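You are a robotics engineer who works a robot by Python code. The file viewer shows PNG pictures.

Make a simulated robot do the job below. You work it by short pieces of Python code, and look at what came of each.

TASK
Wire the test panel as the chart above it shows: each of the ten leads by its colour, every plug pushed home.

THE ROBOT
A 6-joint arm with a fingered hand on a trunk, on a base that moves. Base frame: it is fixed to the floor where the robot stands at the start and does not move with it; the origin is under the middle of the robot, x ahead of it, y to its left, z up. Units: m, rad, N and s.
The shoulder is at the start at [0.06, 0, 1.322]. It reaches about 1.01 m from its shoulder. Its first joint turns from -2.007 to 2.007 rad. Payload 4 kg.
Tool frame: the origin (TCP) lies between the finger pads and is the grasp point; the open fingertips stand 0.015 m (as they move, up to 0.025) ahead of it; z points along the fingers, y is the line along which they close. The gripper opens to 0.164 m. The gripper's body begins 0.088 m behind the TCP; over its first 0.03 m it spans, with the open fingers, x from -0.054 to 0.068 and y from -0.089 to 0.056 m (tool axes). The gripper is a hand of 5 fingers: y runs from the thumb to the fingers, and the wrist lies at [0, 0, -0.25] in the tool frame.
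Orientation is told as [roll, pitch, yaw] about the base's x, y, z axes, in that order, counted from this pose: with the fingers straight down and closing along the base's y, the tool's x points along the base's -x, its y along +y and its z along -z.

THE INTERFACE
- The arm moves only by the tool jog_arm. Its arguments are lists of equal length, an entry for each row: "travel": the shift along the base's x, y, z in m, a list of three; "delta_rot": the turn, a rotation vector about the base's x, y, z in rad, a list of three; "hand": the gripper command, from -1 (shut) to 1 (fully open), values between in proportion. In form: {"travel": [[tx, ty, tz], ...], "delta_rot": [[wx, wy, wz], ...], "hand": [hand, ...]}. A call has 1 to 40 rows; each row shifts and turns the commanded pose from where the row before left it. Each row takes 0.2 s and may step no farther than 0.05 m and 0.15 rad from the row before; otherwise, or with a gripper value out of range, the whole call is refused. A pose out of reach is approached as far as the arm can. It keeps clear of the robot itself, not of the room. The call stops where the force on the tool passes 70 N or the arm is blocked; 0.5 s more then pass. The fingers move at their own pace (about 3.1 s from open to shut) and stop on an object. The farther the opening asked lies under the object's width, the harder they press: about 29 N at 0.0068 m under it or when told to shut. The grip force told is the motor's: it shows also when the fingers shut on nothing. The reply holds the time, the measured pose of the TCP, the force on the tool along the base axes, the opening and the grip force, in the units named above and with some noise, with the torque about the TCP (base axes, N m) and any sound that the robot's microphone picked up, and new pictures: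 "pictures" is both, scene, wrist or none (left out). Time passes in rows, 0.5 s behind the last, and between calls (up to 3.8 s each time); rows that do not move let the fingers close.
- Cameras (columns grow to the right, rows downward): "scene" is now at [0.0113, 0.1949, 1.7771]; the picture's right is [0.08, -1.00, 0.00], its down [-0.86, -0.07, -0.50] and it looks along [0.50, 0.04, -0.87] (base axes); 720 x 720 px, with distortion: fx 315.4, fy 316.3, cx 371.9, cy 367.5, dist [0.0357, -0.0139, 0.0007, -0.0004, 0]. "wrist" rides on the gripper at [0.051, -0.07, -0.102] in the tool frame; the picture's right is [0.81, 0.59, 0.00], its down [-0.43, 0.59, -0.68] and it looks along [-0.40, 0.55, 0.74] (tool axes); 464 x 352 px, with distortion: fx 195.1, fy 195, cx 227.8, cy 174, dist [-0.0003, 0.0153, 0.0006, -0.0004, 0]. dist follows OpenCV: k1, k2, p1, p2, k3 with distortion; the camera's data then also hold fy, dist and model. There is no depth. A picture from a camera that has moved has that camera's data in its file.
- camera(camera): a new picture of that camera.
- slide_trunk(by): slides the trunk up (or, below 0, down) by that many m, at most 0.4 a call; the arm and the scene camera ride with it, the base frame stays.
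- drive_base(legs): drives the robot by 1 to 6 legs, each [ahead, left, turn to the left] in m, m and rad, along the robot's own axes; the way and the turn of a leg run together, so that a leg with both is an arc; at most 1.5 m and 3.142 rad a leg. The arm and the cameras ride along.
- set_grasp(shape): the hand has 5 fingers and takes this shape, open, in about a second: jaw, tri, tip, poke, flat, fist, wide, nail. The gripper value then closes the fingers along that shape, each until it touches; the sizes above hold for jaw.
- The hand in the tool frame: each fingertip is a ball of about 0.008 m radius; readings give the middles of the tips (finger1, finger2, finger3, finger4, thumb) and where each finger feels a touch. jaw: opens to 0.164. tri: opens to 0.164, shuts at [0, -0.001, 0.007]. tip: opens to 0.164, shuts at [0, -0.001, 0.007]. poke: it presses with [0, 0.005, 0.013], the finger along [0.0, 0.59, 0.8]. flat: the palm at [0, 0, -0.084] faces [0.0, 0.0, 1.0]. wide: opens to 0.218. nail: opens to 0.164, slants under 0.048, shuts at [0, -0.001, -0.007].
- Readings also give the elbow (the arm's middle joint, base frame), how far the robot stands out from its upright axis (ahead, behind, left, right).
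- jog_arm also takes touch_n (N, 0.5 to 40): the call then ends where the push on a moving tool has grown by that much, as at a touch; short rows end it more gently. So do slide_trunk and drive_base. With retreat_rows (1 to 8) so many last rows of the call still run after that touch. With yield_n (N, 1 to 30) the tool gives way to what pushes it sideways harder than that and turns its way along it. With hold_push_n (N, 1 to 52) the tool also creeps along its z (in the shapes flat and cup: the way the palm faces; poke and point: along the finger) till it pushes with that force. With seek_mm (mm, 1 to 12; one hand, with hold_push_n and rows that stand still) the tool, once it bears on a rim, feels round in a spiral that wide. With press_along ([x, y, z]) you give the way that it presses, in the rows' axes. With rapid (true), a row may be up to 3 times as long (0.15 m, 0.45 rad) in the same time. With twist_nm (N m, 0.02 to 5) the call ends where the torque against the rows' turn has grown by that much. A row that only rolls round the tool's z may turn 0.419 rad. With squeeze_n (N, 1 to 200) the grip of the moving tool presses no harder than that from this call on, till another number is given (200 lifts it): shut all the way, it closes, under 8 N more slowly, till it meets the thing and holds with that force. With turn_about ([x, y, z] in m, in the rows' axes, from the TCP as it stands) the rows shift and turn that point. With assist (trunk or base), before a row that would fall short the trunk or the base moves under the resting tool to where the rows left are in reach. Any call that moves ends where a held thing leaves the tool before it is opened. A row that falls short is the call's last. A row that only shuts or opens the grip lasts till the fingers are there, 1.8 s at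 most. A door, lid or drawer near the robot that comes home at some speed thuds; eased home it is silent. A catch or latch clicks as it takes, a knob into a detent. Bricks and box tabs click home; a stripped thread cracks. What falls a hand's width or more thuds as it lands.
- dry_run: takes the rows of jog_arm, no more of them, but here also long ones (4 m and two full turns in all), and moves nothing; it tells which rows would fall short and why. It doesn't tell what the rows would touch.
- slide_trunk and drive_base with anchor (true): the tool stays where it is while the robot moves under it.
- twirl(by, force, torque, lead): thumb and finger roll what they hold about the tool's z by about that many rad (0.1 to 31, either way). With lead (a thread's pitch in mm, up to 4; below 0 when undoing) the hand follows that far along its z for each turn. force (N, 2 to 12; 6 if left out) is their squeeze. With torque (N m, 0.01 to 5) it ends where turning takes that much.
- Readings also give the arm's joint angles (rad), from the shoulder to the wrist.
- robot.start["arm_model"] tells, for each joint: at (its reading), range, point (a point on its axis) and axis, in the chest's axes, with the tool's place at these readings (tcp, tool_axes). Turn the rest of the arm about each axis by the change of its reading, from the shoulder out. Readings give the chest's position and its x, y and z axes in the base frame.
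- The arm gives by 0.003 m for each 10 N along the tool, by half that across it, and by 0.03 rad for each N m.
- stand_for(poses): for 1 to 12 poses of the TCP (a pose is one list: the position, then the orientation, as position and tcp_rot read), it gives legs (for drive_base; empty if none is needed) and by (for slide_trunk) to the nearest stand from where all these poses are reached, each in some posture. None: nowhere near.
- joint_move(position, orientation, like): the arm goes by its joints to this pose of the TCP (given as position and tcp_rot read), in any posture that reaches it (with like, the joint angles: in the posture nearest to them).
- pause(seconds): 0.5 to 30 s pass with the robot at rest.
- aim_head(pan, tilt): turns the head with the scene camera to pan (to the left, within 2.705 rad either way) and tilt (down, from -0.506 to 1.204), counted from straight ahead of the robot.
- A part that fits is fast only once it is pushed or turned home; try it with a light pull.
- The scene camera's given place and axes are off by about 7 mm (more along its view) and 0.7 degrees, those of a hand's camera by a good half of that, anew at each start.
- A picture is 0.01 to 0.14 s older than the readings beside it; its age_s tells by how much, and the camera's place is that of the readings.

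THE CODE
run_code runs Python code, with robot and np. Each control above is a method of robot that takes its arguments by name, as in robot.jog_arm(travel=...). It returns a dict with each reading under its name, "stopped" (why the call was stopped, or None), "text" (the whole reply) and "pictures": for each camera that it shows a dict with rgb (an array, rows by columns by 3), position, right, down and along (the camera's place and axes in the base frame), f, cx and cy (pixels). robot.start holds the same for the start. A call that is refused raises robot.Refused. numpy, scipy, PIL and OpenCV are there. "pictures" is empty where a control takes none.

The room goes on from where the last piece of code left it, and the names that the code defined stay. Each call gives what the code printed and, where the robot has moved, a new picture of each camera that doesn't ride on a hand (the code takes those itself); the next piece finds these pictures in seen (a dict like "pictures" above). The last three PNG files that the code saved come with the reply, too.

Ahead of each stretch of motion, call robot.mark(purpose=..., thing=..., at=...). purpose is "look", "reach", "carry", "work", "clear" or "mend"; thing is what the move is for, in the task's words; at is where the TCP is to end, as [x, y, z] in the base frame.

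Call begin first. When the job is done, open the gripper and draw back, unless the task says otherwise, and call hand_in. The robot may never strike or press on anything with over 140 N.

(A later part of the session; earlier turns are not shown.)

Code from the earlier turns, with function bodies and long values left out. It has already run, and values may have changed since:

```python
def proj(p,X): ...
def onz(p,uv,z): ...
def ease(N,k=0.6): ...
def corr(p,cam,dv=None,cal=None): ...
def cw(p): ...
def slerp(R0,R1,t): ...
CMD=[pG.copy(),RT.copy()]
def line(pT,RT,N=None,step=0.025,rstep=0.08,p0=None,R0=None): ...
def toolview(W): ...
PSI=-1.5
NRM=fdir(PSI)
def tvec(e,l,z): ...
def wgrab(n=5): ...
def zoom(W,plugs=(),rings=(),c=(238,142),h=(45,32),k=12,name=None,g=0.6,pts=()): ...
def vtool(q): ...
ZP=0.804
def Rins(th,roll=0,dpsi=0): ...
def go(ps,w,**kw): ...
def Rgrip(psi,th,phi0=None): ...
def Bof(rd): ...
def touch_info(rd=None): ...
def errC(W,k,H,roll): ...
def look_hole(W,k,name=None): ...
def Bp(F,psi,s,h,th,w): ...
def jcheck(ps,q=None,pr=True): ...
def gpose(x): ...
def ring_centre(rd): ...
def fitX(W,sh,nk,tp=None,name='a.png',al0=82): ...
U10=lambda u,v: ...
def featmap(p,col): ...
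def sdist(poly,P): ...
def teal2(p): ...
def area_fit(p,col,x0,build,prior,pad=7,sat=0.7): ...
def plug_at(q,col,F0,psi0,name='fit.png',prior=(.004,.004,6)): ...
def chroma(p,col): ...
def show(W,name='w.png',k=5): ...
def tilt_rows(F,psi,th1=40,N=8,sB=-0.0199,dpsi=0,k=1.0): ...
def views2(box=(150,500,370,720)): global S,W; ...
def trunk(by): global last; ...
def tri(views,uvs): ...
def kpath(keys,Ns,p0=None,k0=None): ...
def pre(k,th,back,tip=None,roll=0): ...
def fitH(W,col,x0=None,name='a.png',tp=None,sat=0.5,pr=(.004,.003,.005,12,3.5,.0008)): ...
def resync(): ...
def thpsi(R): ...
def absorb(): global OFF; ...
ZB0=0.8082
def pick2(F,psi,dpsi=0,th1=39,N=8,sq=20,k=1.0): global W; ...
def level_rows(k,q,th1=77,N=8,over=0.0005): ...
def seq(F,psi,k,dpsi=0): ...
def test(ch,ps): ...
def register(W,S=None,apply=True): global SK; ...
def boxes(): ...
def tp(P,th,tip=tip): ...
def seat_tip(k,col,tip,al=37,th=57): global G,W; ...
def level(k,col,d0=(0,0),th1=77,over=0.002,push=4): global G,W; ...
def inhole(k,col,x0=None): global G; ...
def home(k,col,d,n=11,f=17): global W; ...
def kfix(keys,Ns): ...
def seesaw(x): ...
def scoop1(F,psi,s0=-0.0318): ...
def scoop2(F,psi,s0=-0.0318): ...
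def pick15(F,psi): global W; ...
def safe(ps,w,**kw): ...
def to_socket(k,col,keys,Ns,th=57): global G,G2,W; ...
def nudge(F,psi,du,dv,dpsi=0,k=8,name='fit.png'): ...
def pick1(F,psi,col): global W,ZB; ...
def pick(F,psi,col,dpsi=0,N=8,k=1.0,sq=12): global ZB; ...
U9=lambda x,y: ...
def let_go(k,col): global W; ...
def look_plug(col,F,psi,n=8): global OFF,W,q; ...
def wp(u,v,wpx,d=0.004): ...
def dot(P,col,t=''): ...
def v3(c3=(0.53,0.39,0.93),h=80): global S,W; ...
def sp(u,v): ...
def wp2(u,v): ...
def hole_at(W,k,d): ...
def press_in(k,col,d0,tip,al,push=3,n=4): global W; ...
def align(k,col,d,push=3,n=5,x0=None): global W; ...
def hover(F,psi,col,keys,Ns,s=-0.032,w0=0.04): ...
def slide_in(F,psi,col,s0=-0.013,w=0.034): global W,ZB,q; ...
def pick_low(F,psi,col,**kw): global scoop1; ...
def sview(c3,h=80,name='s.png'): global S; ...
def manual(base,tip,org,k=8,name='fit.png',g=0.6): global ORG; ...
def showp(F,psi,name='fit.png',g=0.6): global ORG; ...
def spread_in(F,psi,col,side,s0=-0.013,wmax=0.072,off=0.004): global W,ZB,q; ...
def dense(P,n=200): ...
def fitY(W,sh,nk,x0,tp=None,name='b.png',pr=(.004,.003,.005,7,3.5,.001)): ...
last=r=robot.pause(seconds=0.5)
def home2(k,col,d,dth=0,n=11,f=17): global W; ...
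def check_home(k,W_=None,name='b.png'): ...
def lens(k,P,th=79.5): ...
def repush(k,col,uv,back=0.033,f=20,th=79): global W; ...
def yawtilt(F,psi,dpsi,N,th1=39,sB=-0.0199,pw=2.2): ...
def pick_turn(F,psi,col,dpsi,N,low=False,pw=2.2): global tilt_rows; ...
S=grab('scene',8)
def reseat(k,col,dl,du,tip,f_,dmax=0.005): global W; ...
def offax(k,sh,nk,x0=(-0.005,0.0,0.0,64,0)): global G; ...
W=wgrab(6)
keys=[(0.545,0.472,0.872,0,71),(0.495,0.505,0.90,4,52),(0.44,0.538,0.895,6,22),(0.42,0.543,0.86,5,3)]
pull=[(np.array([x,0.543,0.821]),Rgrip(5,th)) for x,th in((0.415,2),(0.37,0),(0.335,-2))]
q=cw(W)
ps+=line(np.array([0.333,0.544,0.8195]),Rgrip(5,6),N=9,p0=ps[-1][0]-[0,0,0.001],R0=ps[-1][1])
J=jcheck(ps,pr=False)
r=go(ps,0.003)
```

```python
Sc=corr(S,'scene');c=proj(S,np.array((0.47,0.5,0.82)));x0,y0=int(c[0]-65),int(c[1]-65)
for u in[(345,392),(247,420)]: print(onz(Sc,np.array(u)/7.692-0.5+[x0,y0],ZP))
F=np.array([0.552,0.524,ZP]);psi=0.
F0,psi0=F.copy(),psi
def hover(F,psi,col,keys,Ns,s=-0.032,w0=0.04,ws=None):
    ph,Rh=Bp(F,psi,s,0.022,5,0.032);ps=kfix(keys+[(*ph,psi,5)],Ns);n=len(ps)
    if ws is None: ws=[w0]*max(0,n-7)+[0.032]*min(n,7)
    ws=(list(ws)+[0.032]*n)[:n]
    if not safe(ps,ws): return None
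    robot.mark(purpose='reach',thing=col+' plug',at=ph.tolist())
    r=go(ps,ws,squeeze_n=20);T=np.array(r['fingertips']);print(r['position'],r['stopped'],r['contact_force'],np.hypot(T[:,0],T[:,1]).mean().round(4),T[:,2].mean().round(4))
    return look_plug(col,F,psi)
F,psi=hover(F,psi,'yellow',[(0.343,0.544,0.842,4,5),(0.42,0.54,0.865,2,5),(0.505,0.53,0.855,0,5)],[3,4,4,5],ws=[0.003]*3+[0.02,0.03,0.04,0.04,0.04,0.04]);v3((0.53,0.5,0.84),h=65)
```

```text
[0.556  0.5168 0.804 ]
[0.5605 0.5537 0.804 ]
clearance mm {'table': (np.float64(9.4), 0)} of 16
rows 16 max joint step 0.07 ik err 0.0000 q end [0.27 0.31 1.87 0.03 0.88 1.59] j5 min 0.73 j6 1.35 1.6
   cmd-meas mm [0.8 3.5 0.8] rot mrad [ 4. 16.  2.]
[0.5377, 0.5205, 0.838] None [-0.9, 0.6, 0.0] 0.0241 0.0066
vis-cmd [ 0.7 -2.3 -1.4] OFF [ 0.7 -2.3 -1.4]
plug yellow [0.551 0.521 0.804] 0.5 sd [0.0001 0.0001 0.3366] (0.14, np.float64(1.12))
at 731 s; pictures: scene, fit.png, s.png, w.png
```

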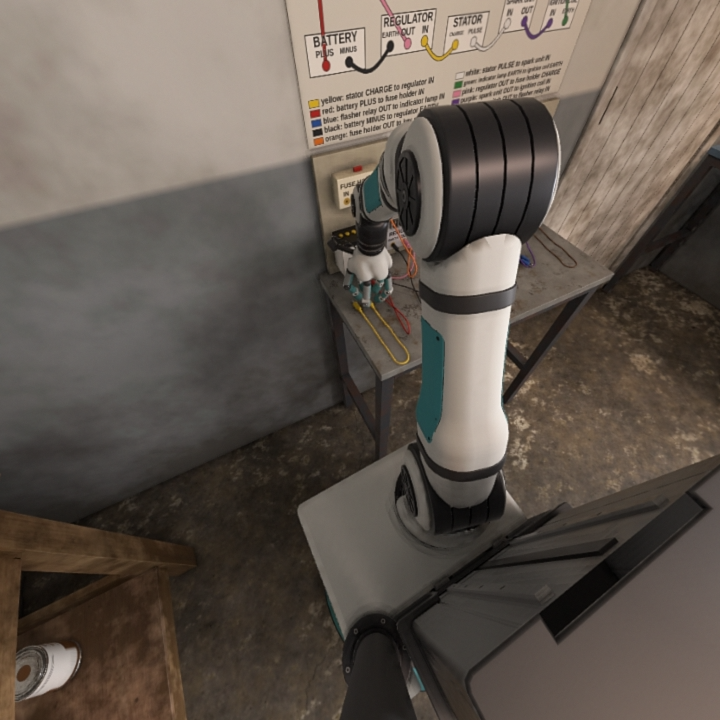

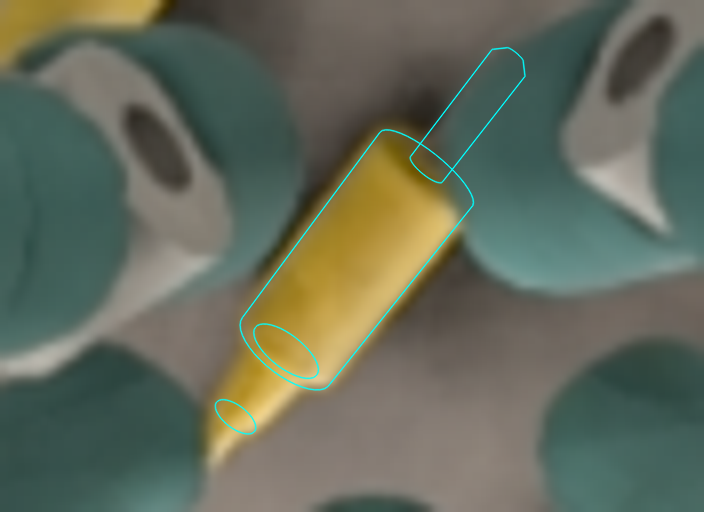

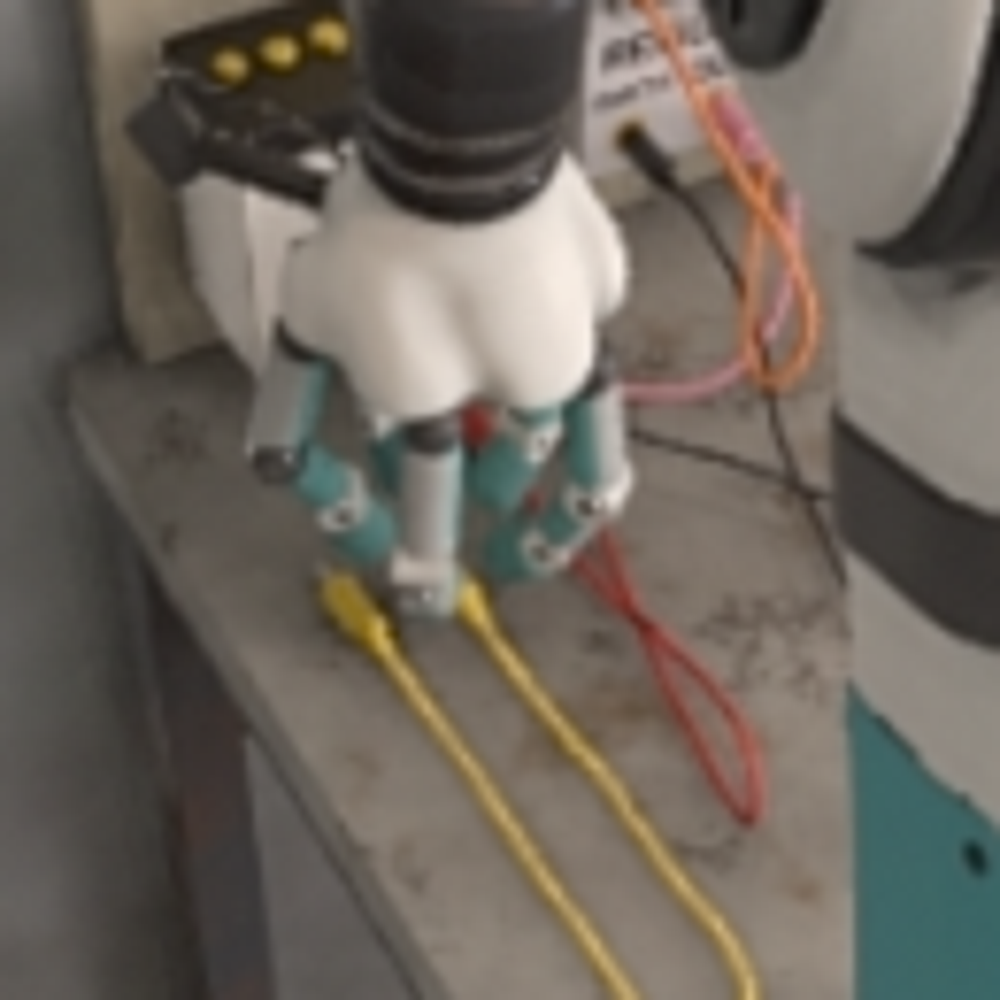

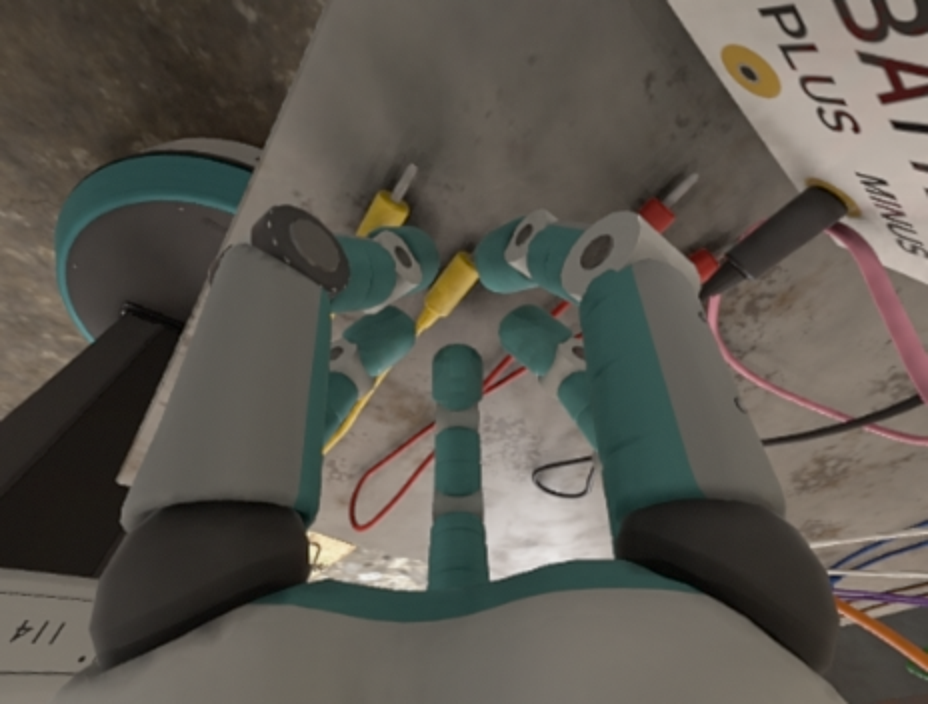

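```python
for dp in(0,10,20):
    ps,ws=tilt_rows(F,psi,th1=39,N=10,dpsi=dp,k=1.3);J=jcheck(ps,pr=False);print(dp,J[:,-1].max().round(2),J[-1].round(2))
def pick2(F,psi,dpsi=0,th1=39,N=8,sq=20,k=1.0):
    global W
    ps,ws=tilt_rows(F,psi,th1=th1,N=N,dpsi=dpsi,k=k)
    if not safe(ps,0.0205,table=-4,jmax=0.45): print('STOP 3');return False
    r=go(ps,ws,squeeze_n=7);print(r['position'],r['contact_force'],r['width'],r['stopped']);touch_info()
    if r['stopped']: resync()
    if r['grasp_force']<4:
        W=wgrab(3);show(W);print('STOP 4');return False
    r=go([(CMD[0]+[0,0,0.0003],CMD[1])]*2,0.0,squeeze_n=sq);print(r['position'],r['contact_force'],r['width']);touch_info();W=wgrab(4);show(W)
    return r['grasp_force']>7.5
ok=pick(F,psi,'yellow',dpsi=12,N=10,k=1.3);print(ok)
if ok: G=fitH(W,'yellow',[-0.005,0.001,0.0,41,0])
```

```text
0 0.28 [0.38 0.14 2.32 1.42 0.24 0.16 0.   0.24]
10 0.23 [0.44 0.17 2.29 1.3  0.39 0.09 0.   0.15]
20 0.23 [0.49 0.21 2.23 1.19 0.53 0.02 0.   0.11]
   cmd-meas mm [-0.5  1.3 -1.4] rot mrad [2. 5. 0.]
[0.538, 0.5196, 0.818] [-0.6, -0.1, 0.0] 0.56
T [-19.  -13.6   6.3] [-20.   13.4   5.2] r [23.6 24.4 23.4 24.1 24.9] g 0.1 | o1 [-2.3  1.2  9.2]
   cmd-meas mm [-0.8  0.6 -2.2] rot mrad [2. 5. 0.]
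[0.5383, 0.5203, 0.8179] [-1.0, -0.6, 2.8] 1.59
T [-19.  -13.6   6.3] [-20.   13.4   5.2] r [23.3 24.4 23.4 24.1 24.9] g 0.0 | o1 [ 0.2 -0.7  8.9] | o3 [-1.7  4.4  9.8]
   cmd-meas mm [-1.4  0.2 -2. ] rot mrad [2. 5. 0.]
[0.5389, 0.5207, 0.8168] [-0.7, -0.2, 3.9] 4.06
T [-19.4 -14.5   5.9] [-20.   13.4   5.2] r [23.7 24.4 24.2 24.1 24.9] g 0.1 | o1 [-0.9 -0.8  9.2] | o3 [-1.9  5.  10.2] | o4 [-1.9 -3.9  9.5] | o5 [-2.5  7.5  2.8]
STOP 1
False
at 734 s; pictures: scene, w.png
```

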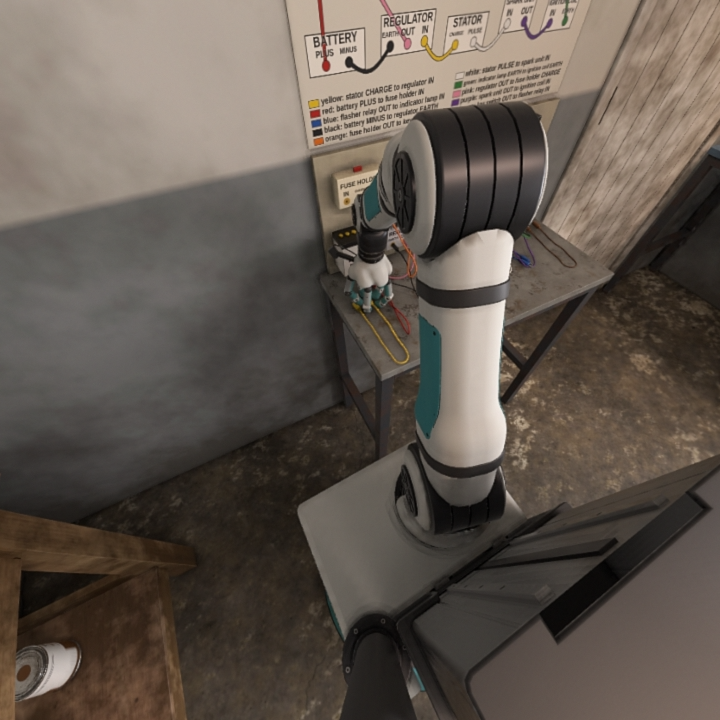

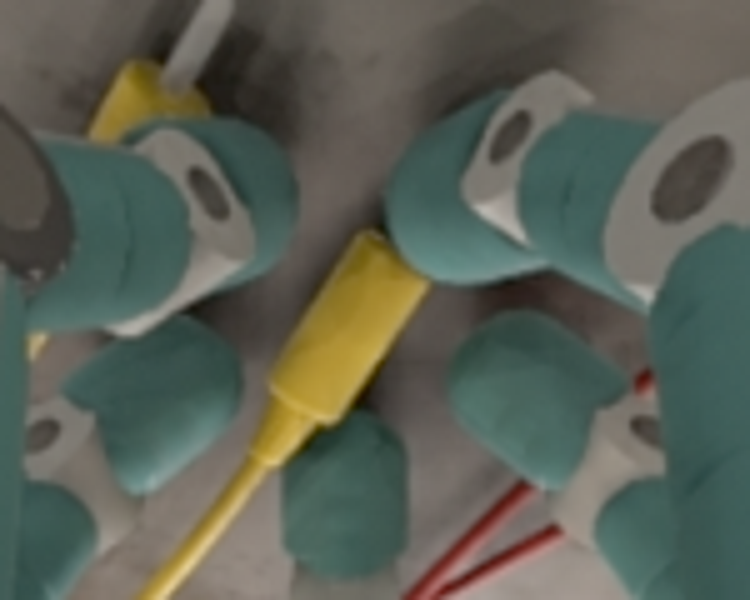

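```python
ok=pick15(F,psi) and pick2(F,psi,dpsi=12,N=10,k=1.3,sq=12);print(ok)
if ok: ZB=ZB0;G=fitH(W,'yellow',[-0.005,0.001,0.0,41,0])
```

```text
cmd-meas mm [-1.2 -0.1 -0.7] rot mrad [ 2.  9. -1.]
[0.5457, 0.521, 0.8166] [0.1, 0.6, -0.2] 0.0289
T [-14.6 -12.7   3.2] [-13.7  11.8   4.5] r [17.2 15.9 19.4 18.1 18.2] g 4.7 | o1 [-6.6 -0.7  2.8] | o3 [0.1 8.  0.2] | o4 [-0.4 -7.9 -0.1]
clearance mm {'table': (np.float64(-1.3), 9)} of 10
rows 10 max joint step 0.24 ik err 0.0000 q end [0.46 0.18 2.28 1.29 0.42 0.06] j5 min 0.41 j6 0.06 1.5
   cmd-meas mm [-0.1  1.4 -0.3] rot mrad [-2. 10. -2.]
[0.538, 0.5209, 0.8216] [-0.6, 0.5, -0.7] 0.0273 None
T [-12.1 -10.3   4.2] [-11.8  10.8   4.2] r [13.6 11.9 15.8 16.  15.2] g 7.0 | o1 [-3.2 -0.1  6.9] | o3 [ 1.6  4.2 -0.2] | o4 [-0.6 -5.8  0. ]
   cmd-meas mm [-0.2  1.1 -0.1] rot mrad [-2.  8. -3.]
[0.5381, 0.5212, 0.8217] [0.1, 0.1, 0.5] 0.0236
T [ -9.4 -10.4   4.2] [-9.9 11.2  3.4] r [14.   9.  14.  15.  10.4] g 11.7 | o1 [-3.2  0.5  6.6] | o2 [-0.4  2.1  5.4] | o3 [ 1.   3.5 -1.8] | o4 [ 0.7 -4.3  1.4]
True
shoulder [-8.6  1.1  0.6] alpha 40.1 yaw 1.2 D 11.7 tip [21.2  1.9 25.7] sd [1.2 1.  1.5] a 16.9 [ 0.2  0.6  0.3 -1.5 -0.3] dil 0.78
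at 740 s; pictures: scene, w.png, a.png
```

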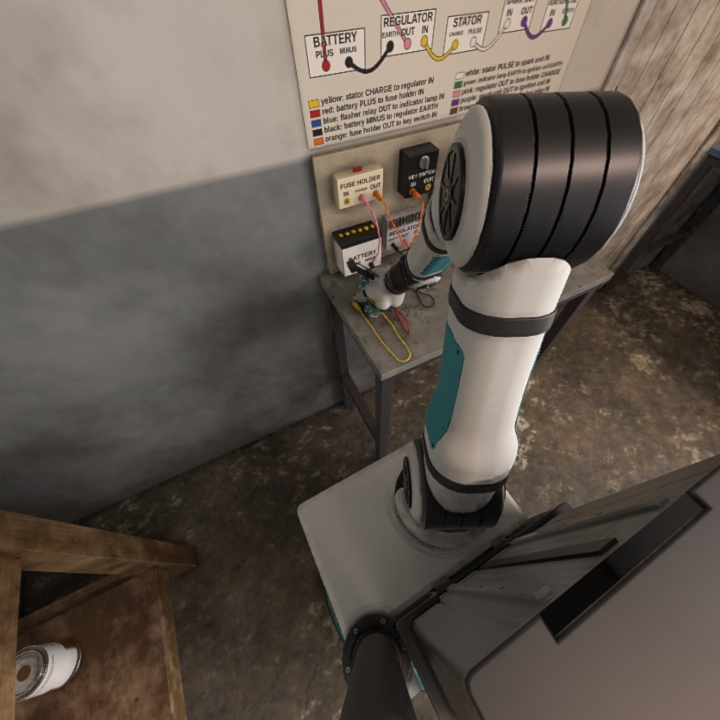

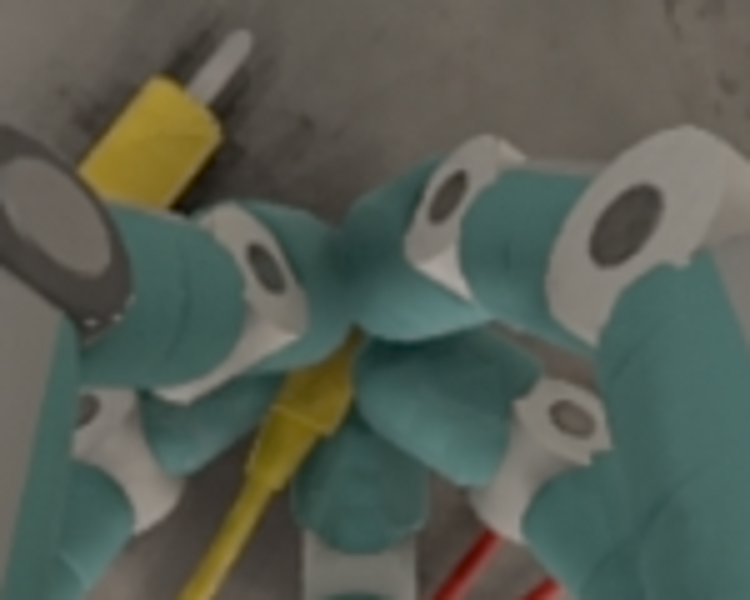

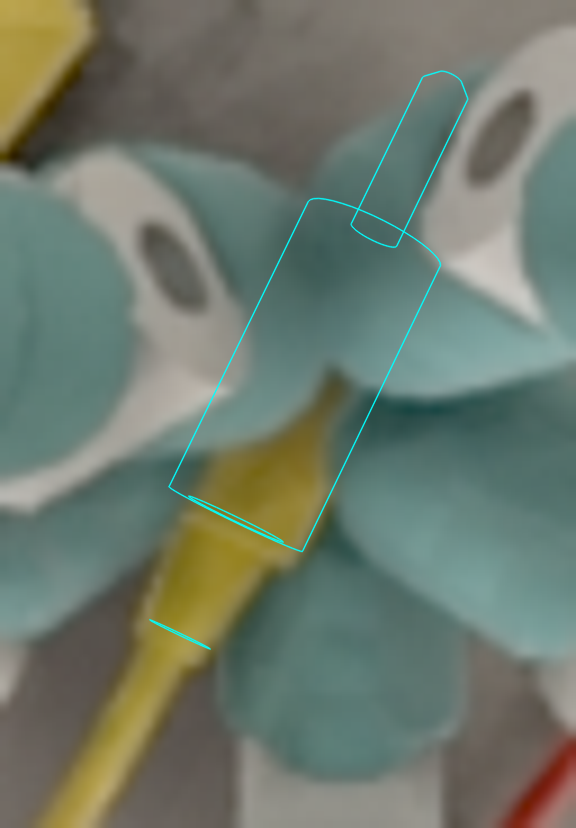

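```python
keys=[(0.52,0.515,0.856,14,39),(0.462,0.465,0.895,16,40),(0.437,0.385,0.915,12,46),(0.47,0.305,0.915,4,53),(0.55,0.28,0.893,0,57),(0.595,0.295,0.865,-1.5,57)]
Ns=[4,4,4,4,5,4,4]
pe,Re=pre('regIN',57,0.015);ps=kfix(keys+[(*pe,PSI,57)],Ns);J=jcheck(ps,pr=False);print(J[:,1].min(),J[:,4].max(),J[:,2].max())
ok=to_socket('regIN','yellow',keys,Ns);print(ok,last['stopped'])
sview((0.50,0.42,0.84),80)
```

```text
-0.037477716422637065 0.8466594430371002 2.3066288225885727
clearance mm {'table': (np.float64(3.9), 0)} of 29
rows 29 max joint step 0.07 ik err 0.0000 q end [ 0.77  0.49  1.9   1.71  0.61 -0.32] j5 min 0.42 j6 -0.32 0.22
   cmd-meas mm [-0.  -0.  -1.5] rot mrad [ 6. 10. -0.]
[0.6101, 0.303, 0.8524] [0.4, -0.7, 0.5] None
T [-10.4  -9.9   3.2] [-9.9 11.2  3.4] r [14.   9.  14.3 15.  10.4] g 11.7 | o1 [-2.8  0.2  5.7] | o2 [-0.8  2.   4.9] | o3 [ 1.6  3.3 -0.7] | o4 [ 1.1 -5.4 -0.6]
ring [1.2 1.4] [0.12 0.12] 61 hole [1.3 1.4] 40
refine ['regIN'] [-0.9 -0.9 -0.2  0.3 -0.2 -0.1] max res 0.2
shoulder [-8.9  0.9 -0.7] alpha 41.7 yaw 1.0 D 11.5 tip [20.2  1.6 25.2] sd [1.2 0.9 1.5] a 16.2 [ 0.2  0.3 -0.  -0.7 -0.3] dil 0.63
shoulder [-5.8 -2.8  5.1] alpha 31.6 yaw -0.5 D 11.6 tip [27.4 -3.1 25.6] sd up 2.8 lat 1.9 a_pair 29.7 below 3.5 7 [ 0.3 -3.1 -0.8 -1.3]
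True None
at 746 s; pictures: scene, a.png, w.png, s.png
```

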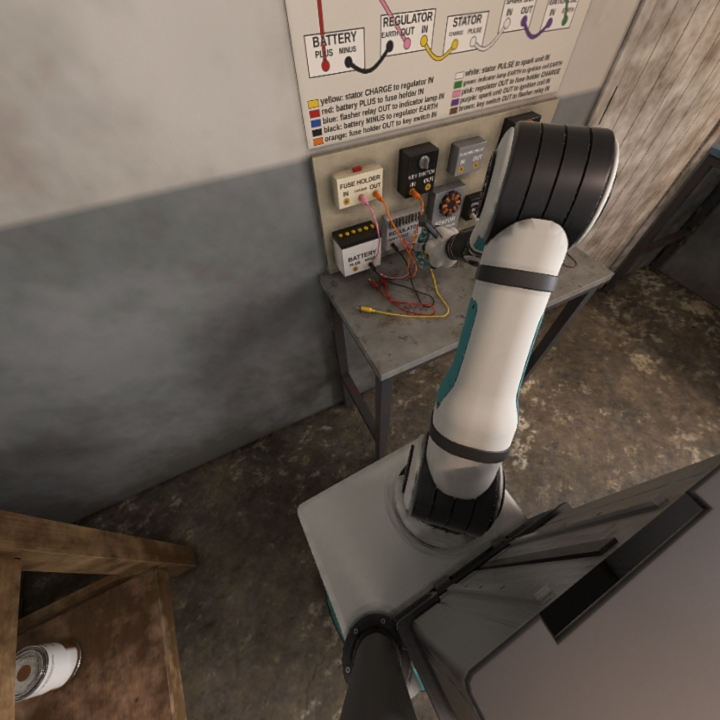

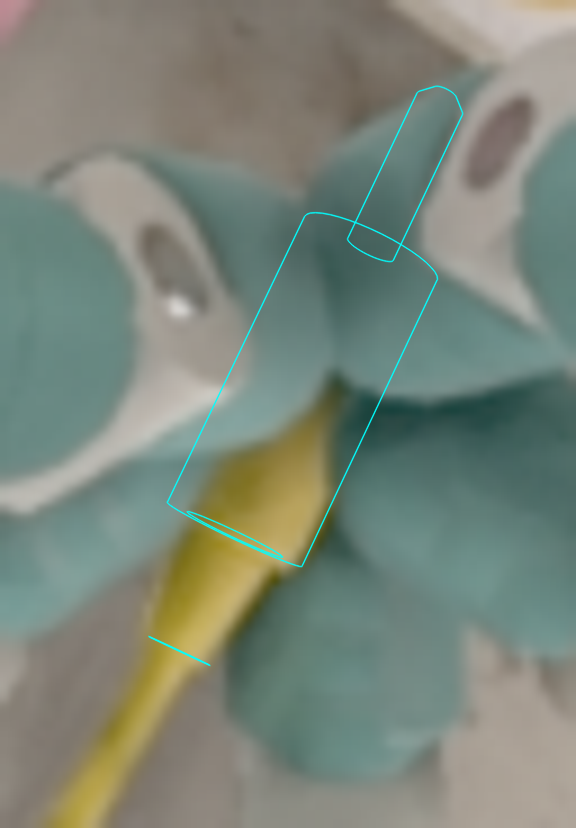

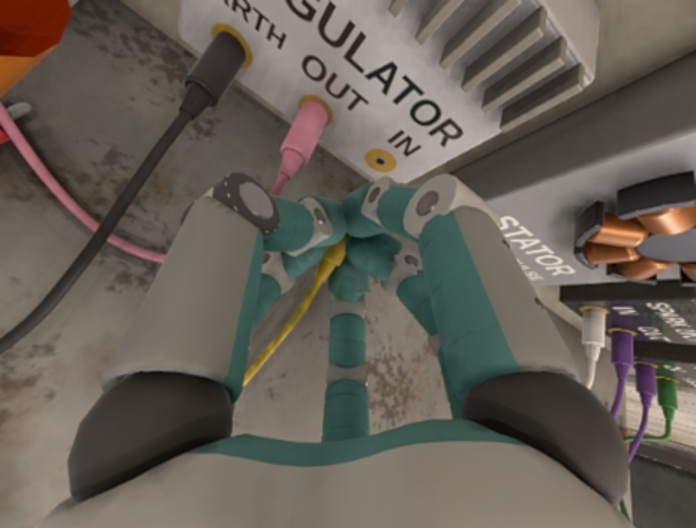

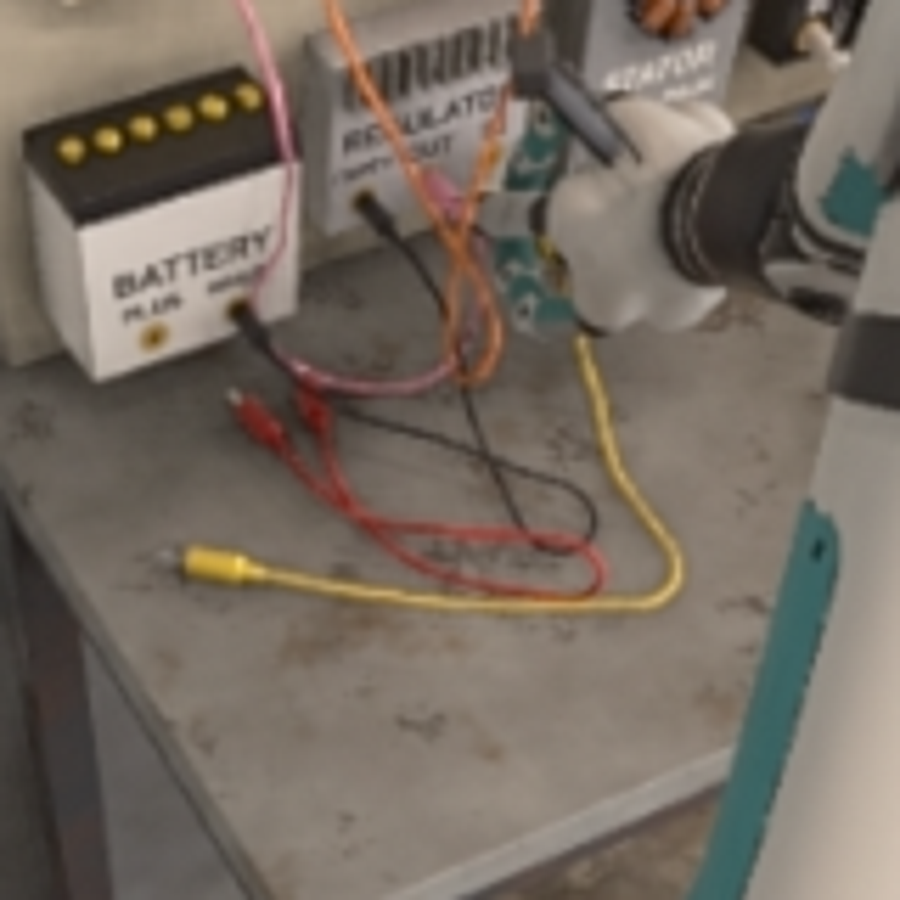

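```python
tipP=tvec(0.0197,0.0009,0.0254);fP=tvec(np.cos(np.radians(41)),0,np.sin(np.radians(41)))
print(seat_tip('regIN','yellow',tipP,al=41,th=57))
```

```text
clearance mm {'regE': (np.float64(6.0), 6)} of 7
rows 7 max joint step 0.02 ik err 0.0000 q end [ 0.74  0.52  1.84  1.69  0.59 -0.28] j5 min 0.59 j6 -0.32 -0.28
   cmd-meas mm [-0.  -0.  -1.4] rot mrad [ 6. 11. -1.]
[0.6277, 0.3011, 0.8555] [-1.0, 0.1, 0.5] stopped in row 7: 
T [-10.4  -9.9   3.2] [-9.9 11.2  3.4] r [14.   9.  14.3 15.  10.4] g 12.4 | o1 [-3.9 -0.7  5.7] | o2 [-1.   2.2  6.3] | o3 [ 2.3  2.8 -0.3] | o4 [ 1.  -5.1 -1. ]
ring [2.6 3.7] [0.28 0.2 ] 21 hole [0.8 5.9] 7
refine ['regIN'] [-1.7 -2.4 -0.3  0.4 -0.4 -0.1] max res 0.6
tip: in 1.3 up -1.3 left 0.9 | if on the face: up 0.5 left 1.7 | if at hole height: in 0.4 left 1.5 | B back 33.4 up -14.1 left 0.6 | plug pitch 16.4 yaw 0.2
True
at 748 s; pictures: scene, a.png
```

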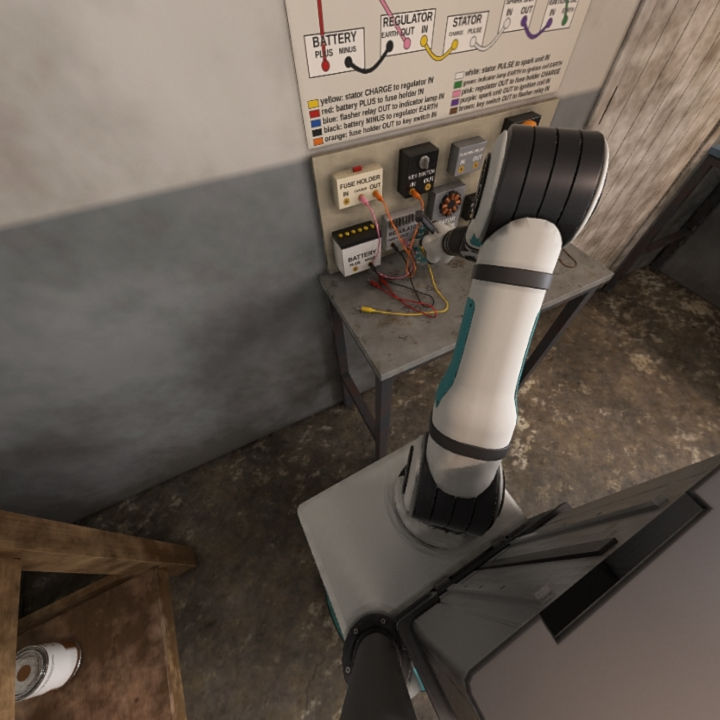

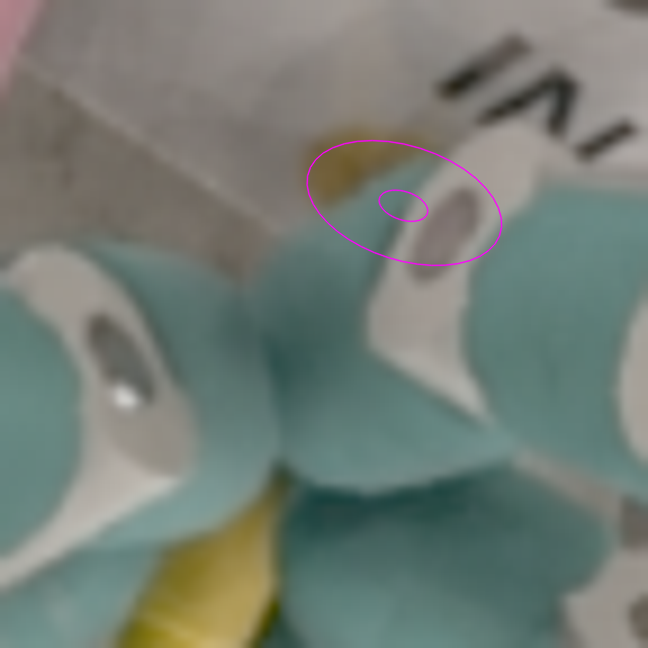

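```python
hole_at(W,'regIN',[1.8,2.2]);errC(W,'regIN',dict(tip=tipP,f=fP),0)
CMD[0][2]+=0.001
fl=level('regIN','yellow',d0=(-0.0003,0.0003),over=0.0055,th1=77);print(fl)
zoom(toolview(W),[],c=(226,160),h=(32,46),k=9,g=0.45,name='a.png')
```

```text
refine ['regIN'] [-1.2 -1.4 -0.2  0.3 -0.3 -0.1] max res 0.3
tip: in 0.6 up -1.3 left 0.1 | if on the face: up -0.4 left 0.5 | if at hole height: in -0.3 left 0.7 | B back 34.1 up -14.0 left -0.3 | plug pitch 16.3 yaw 0.2
shift [0.  0.2 8. ]
   cmd-meas mm [0. 0. 0.] rot mrad [   0. -140.    2.]
[0.629, 0.3011, 0.86] [-1.6, -0.9, 1.2] stopped in row 8: the held thing left the tool; the commanded pose is now the measured one 0.0224
T [-9.  -7.1  2. ] [-8.9  8.9  3.6] r [12.4  7.6 11.5 12.6 10. ] g 12.6 | o4 [ 2.6 -1.6 -1.6]
ring [3.  1.3] [0.25 0.19] 20 hole [ 3.8 -5.2] 4
refine ['regIN'] [-2.1 -0.8 -0.1  0.2 -0.4 -0.1] max res 0.5
shoulder [-0.9  3.1  2.6] alpha 55.0 yaw 13.4 D 10.6 tip [20.9 12.1 33.7] sd [4.2 2.9 3.9] a 25.5 [ 0.9  0.2  0.1 -1.2 -3.8] dil 0.80
tip: in 9.7 up 8.2 left 11.9 | if on the face: up 16.6 left 15.5 | if at hole height: in 19.2 left 8.5 | B back 30.0 up -8.1 left 1.2 | plug pitch 13.5 yaw 13.2
True
at 750 s; pictures: scene, a.png
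```

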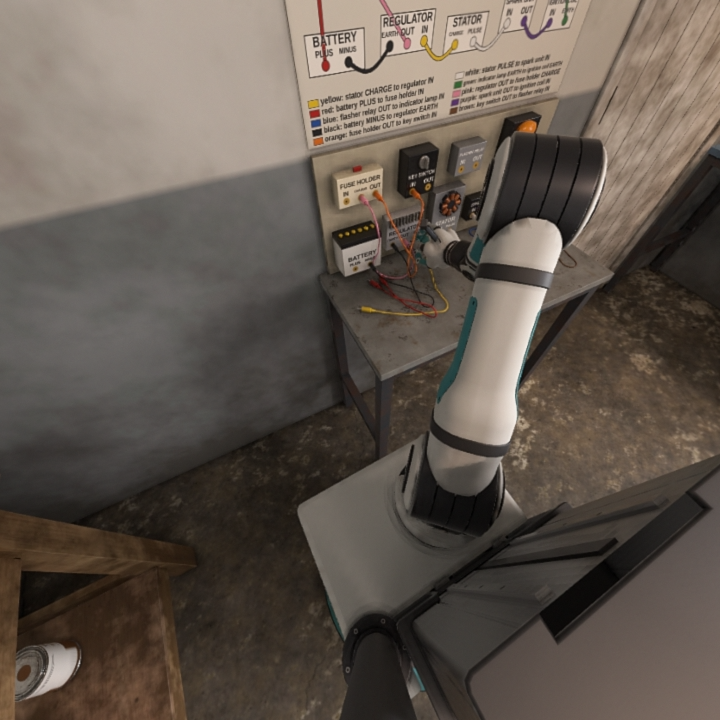

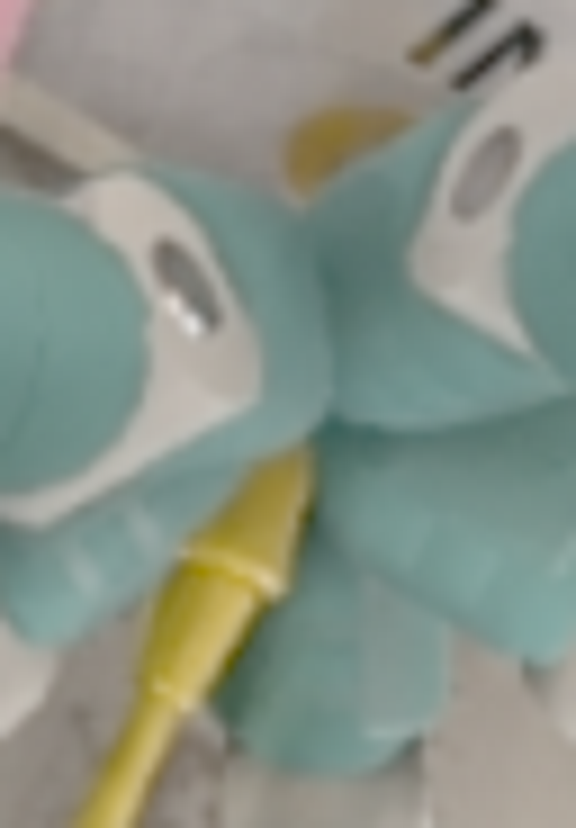

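```python
def align2(k,col,d,th1,push=4,n=6):
    global W
    p0,R0=CMD[0].copy(),CMD[1].copy();b=Bof(last);R1=Rins(th1,0);ps=[]
    for t in list(ease(n-1))+[1]:
        R=slerp(R0,R1,t);ps.append((p0+np.array(d)*t+R0@b-R@b,R))
    robot.mark(purpose='work',thing=col+' plug',at=ps[-1][0].tolist())
    r=go(ps,0.0,hold_push_n=push,press_along=NRM.tolist(),squeeze_n=12);print(r['position'],r['contact_force'],r['stopped'],r['width']);touch_info();resync()
    W=wgrab(6);look_hole(W,k);errC(W,k,G,0);zoom(toolview(W),[],c=(226,160),h=(32,46),k=9,g=0.45,name='a.png')
align2('regIN','yellow',[0,-0.0005,0.0055],78)
```

```text
cmd-meas mm [0. 0. 0.] rot mrad [  -7. -141.   -0.]
[0.6289, 0.3009, 0.8596] [-1.7, -1.0, -0.1] stopped in row 3: the held thing left the tool; the commanded pose is now the measured one 0.0204
T [-8.9 -8.4  3.2] [-8.9  8.9  3.6] r [12.4  8.6 12.2 12.6  9.9] g 11.1 | o4 [ 2.3 -2.3 -0.2]
ring [2.7 0.6] [0.24 0.19] 21 hole [ 3.2 -5.6] 4
refine ['regIN'] [-1.9 -0.4 -0.   0.1 -0.4 -0.1] max res 0.5
tip: in 9.1 up 8.8 left 11.9 | if on the face: up 16.4 left 15.1 | if at hole height: in 19.6 left 8.2 | B back 29.7 up -8.3 left 0.6 | plug pitch 14.5 yaw 13.2
at 752 s; pictures: scene, a.png
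```

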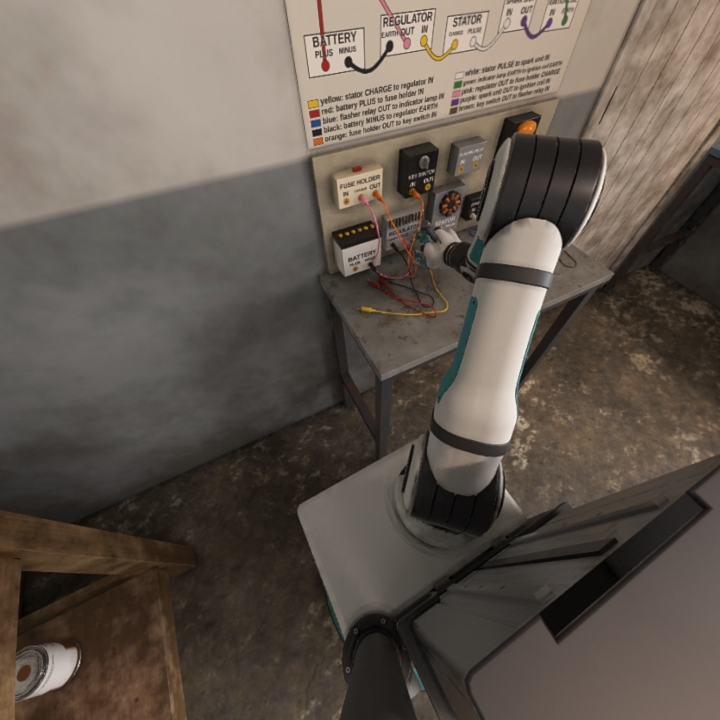

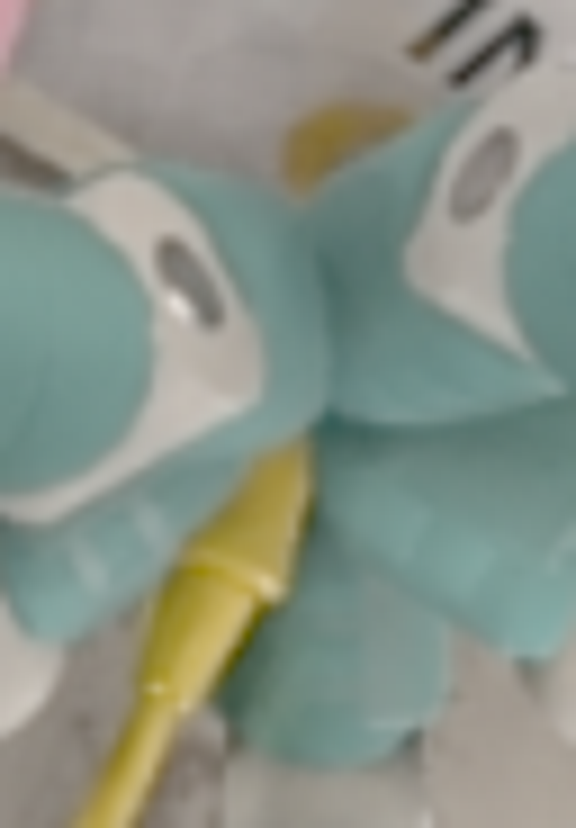

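```python
align2('regIN','yellow',[0,-0.0005,0.0055],78)
```

```text
cmd-meas mm [0. 0. 0.] rot mrad [  -8. -110.    5.]
[0.6286, 0.3009, 0.8617] [-1.4, 0.0, 0.7] stopped in row 3: the held thing left the tool; the commanded pose is now the measured one 0.0188
T [-8.9 -8.4  3.2] [-8.7  8.4  4. ] r [12.1  8.6 12.2 12.1  8.4] g 10.9 | o3 [ 2.3  2.  -0.4] | o4 [ 2.4 -0.8 -0.9]
ring [3.7 1.7] [0.3 0.2] 19 hole [ 4.7 -5.3] 4
refine ['regIN'] [-2.5 -1.1 -0.1  0.3 -0.5 -0.1] max res 0.7
tip: in 9.2 up 10.4 left 11.7 | if on the face: up 17.7 left 14.9 | if at hole height: in 22.4 left 7.2 | B back 28.9 up -7.9 left 0.3 | plug pitch 16.2 yaw 13.1
at 753 s; pictures: scene, a.png
```

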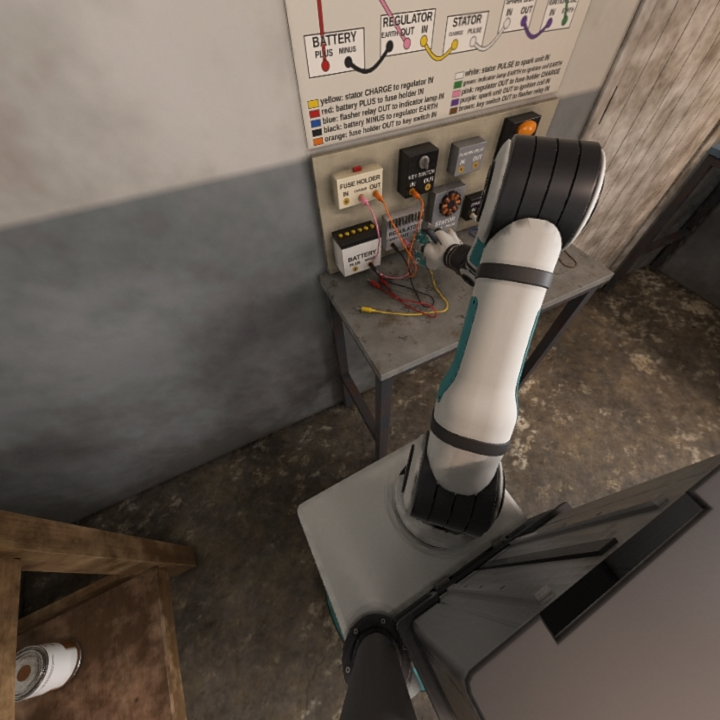

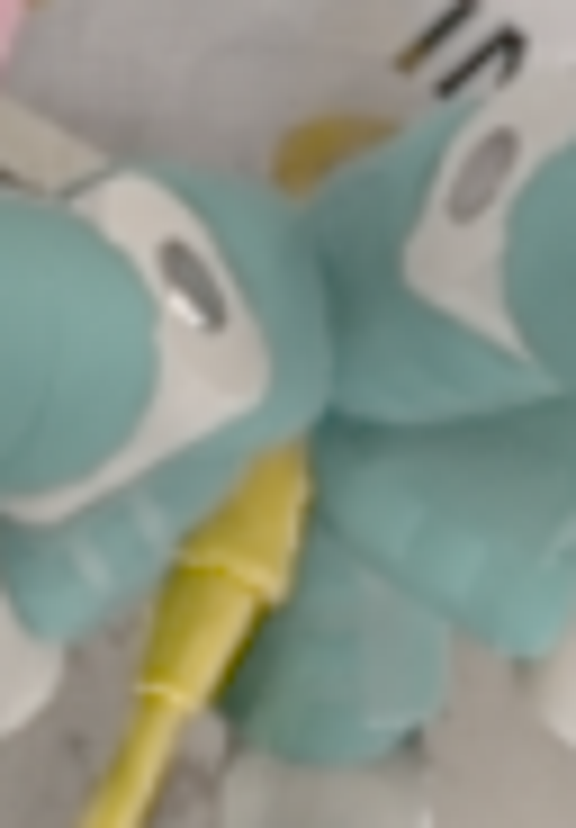

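```python
align2('regIN','yellow',[0,-0.0002,0.0055],78)
```

```text
cmd-meas mm [0. 0. 0.] rot mrad [-12. -92.   3.]
[0.6276, 0.3009, 0.8612] [-1.4, 0.5, -0.2] stopped in row 3: the held thing left the tool; the commanded pose is now the measured one 0.0179
T [-9.8 -8.4  3.3] [-8.7  8.4  4. ] r [12.1  7.7 12.9 12.1  9.1] g 11.0 | o3 [ 3.8  1.6 -0.5] | o4 [ 3.2 -1.2  0. ]
ring [3.  1.3] [0.34 0.19] 17 hole [-5.2 -1.8] 3
refine ['regIN'] [-2.  -0.8 -0.1  0.2 -0.4 -0.1] max res 0.7
tip: in 8.6 up 12.5 left 11.5 | if on the face: up 19.0 left 14.4 | if at hole height: in 24.9 left 6.0 | B back 29.3 up -6.9 left 0.1 | plug pitch 17.1 yaw 13.0
at 754 s; pictures: scene, a.png
```

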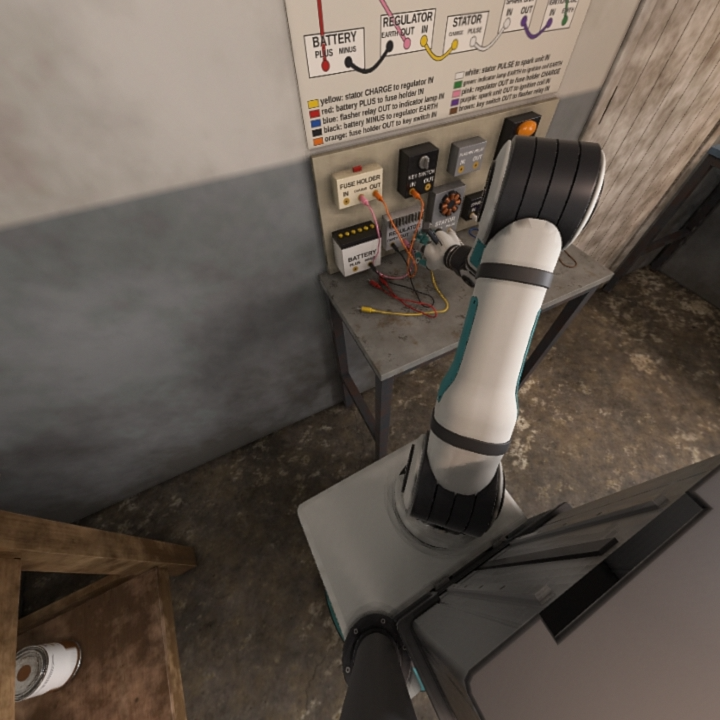

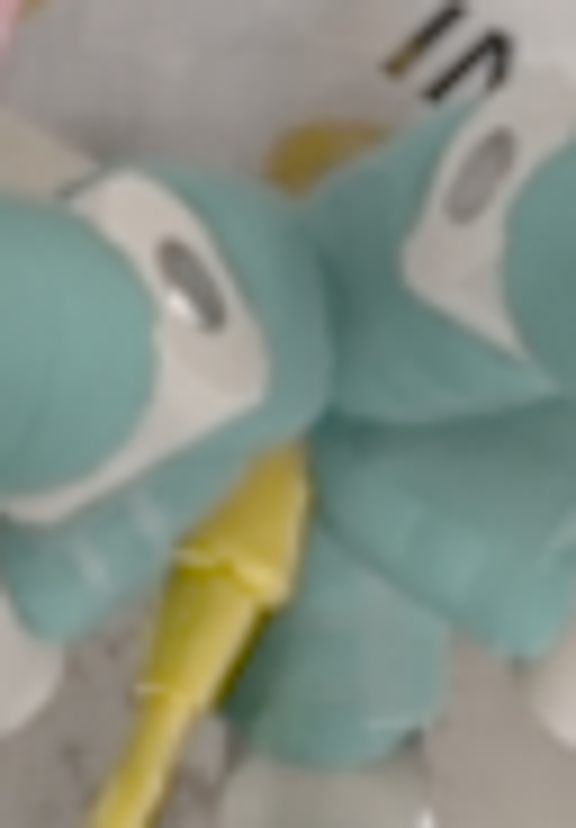

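```python
def align3(k,col,d,th1,push=5,n=5):
    global W
    p0,R0=CMD[0].copy(),CMD[1].copy();b=Bof(last);R1=Rins(th1,0);ps=[]
    for t in [0.6]+[1]*(n-1):
        R=slerp(R0,R1,t);ps.append((p0+np.array(d)*t+R0@b-R@b,R))
    robot.mark(purpose='work',thing=col+' plug',at=ps[-1][0].tolist())
    r=go(ps,0.0,hold_push_n=push,press_along=NRM.tolist(),squeeze_n=14);print(r['position'],r['contact_force'],r['stopped'],r['width']);touch_info();resync()
    W=wgrab(6);look_hole(W,k);errC(W,k,G,0);zoom(toolview(W),[],c=(226,160),h=(32,46),k=9,g=0.45,name='a.png')
align3('regIN','yellow',[0,0,0.005],77)
```

```text
cmd-meas mm [0. 0. 0.] rot mrad [ -5. -52.   4.]
[0.6285, 0.302, 0.8624] [-1.5, -0.2, -0.8] stopped in row 2: the held thing left the tool; the commanded pose is now the measured one 0.0183
T [-8.9 -7.9  3.5] [-8.7  8.4  4. ] r [11.1  7.7 11.9 12.1  8.9] g 12.6 | o4 [ 2.1 -1.7 -1. ]
ring [3.2 1.1] [0.38 0.19] 14 hole [-3.8 -2.9] 6
refine ['regIN'] [-2.1 -0.6 -0.1  0.2 -0.4 -0.1] max res 0.8
tip: in 7.8 up 14.8 left 11.6 | if on the face: up 20.5 left 14.2 | if at hole height: in 28.2 left 4.8 | B back 29.3 up -4.9 left 0.4 | plug pitch 18.3 yaw 13.1
at 755 s; pictures: scene, a.png
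```

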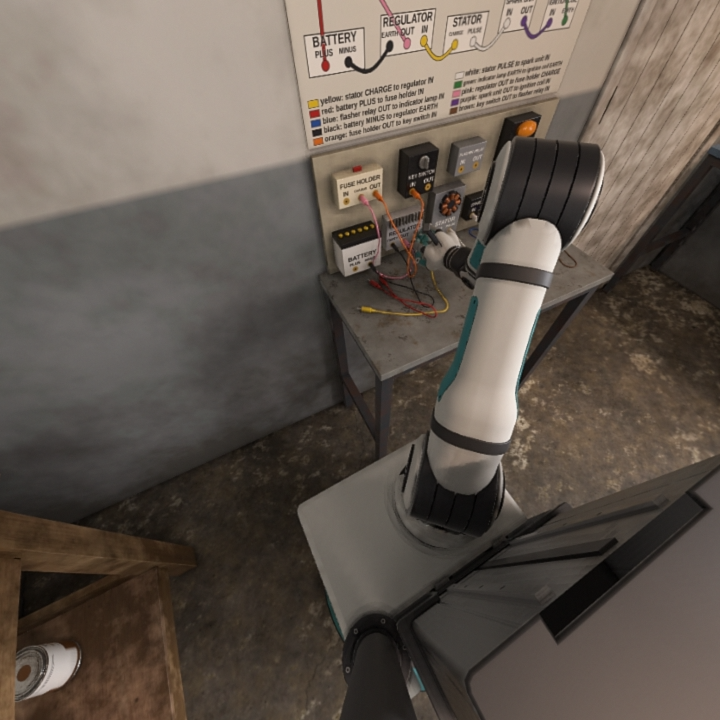

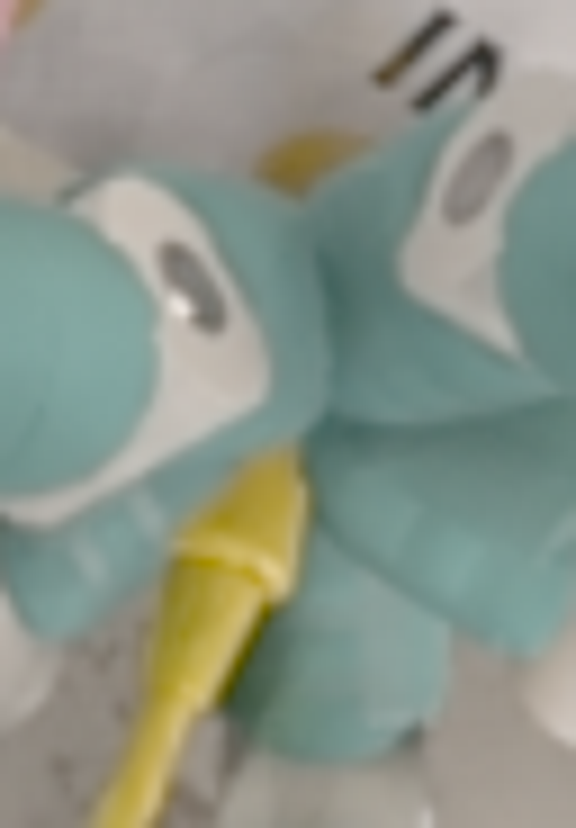

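```python
ok=home2('regIN','yellow',np.array([0,0,0.0033]),dth=3,n=14,f=20);print(ok)
W=wgrab(6);zoom(toolview(W),[],c=(226,160),h=(32,46),k=9,g=0.45,name='a.png')
if ok: let_go('regIN','yellow');v3((0.53,0.40,0.86),h=80)
```

```text
theta 73.7 76.7
   cmd-meas mm [0. 0. 0.] rot mrad [-0. -3.  4.]
[0.6438, 0.3012, 0.8654] [-18.8, -0.1, 1.8] None HEARD snap
T [-8.3 -7.2  2.4] [-8.7  8.4  4. ] r [10.3  7.7 11.  12.1  8. ] g 15.7 | o4 [ 1.3 -2.6  1.9]
True
   cmd-meas mm [-4.4 -0.2  0.5] rot mrad [ 0. 16.  1.]
[0.6229, 0.3022, 0.8684] [0.4, 0.5, -0.8]
at 760 s; pictures: scene, b.png, s.png, w.png
```

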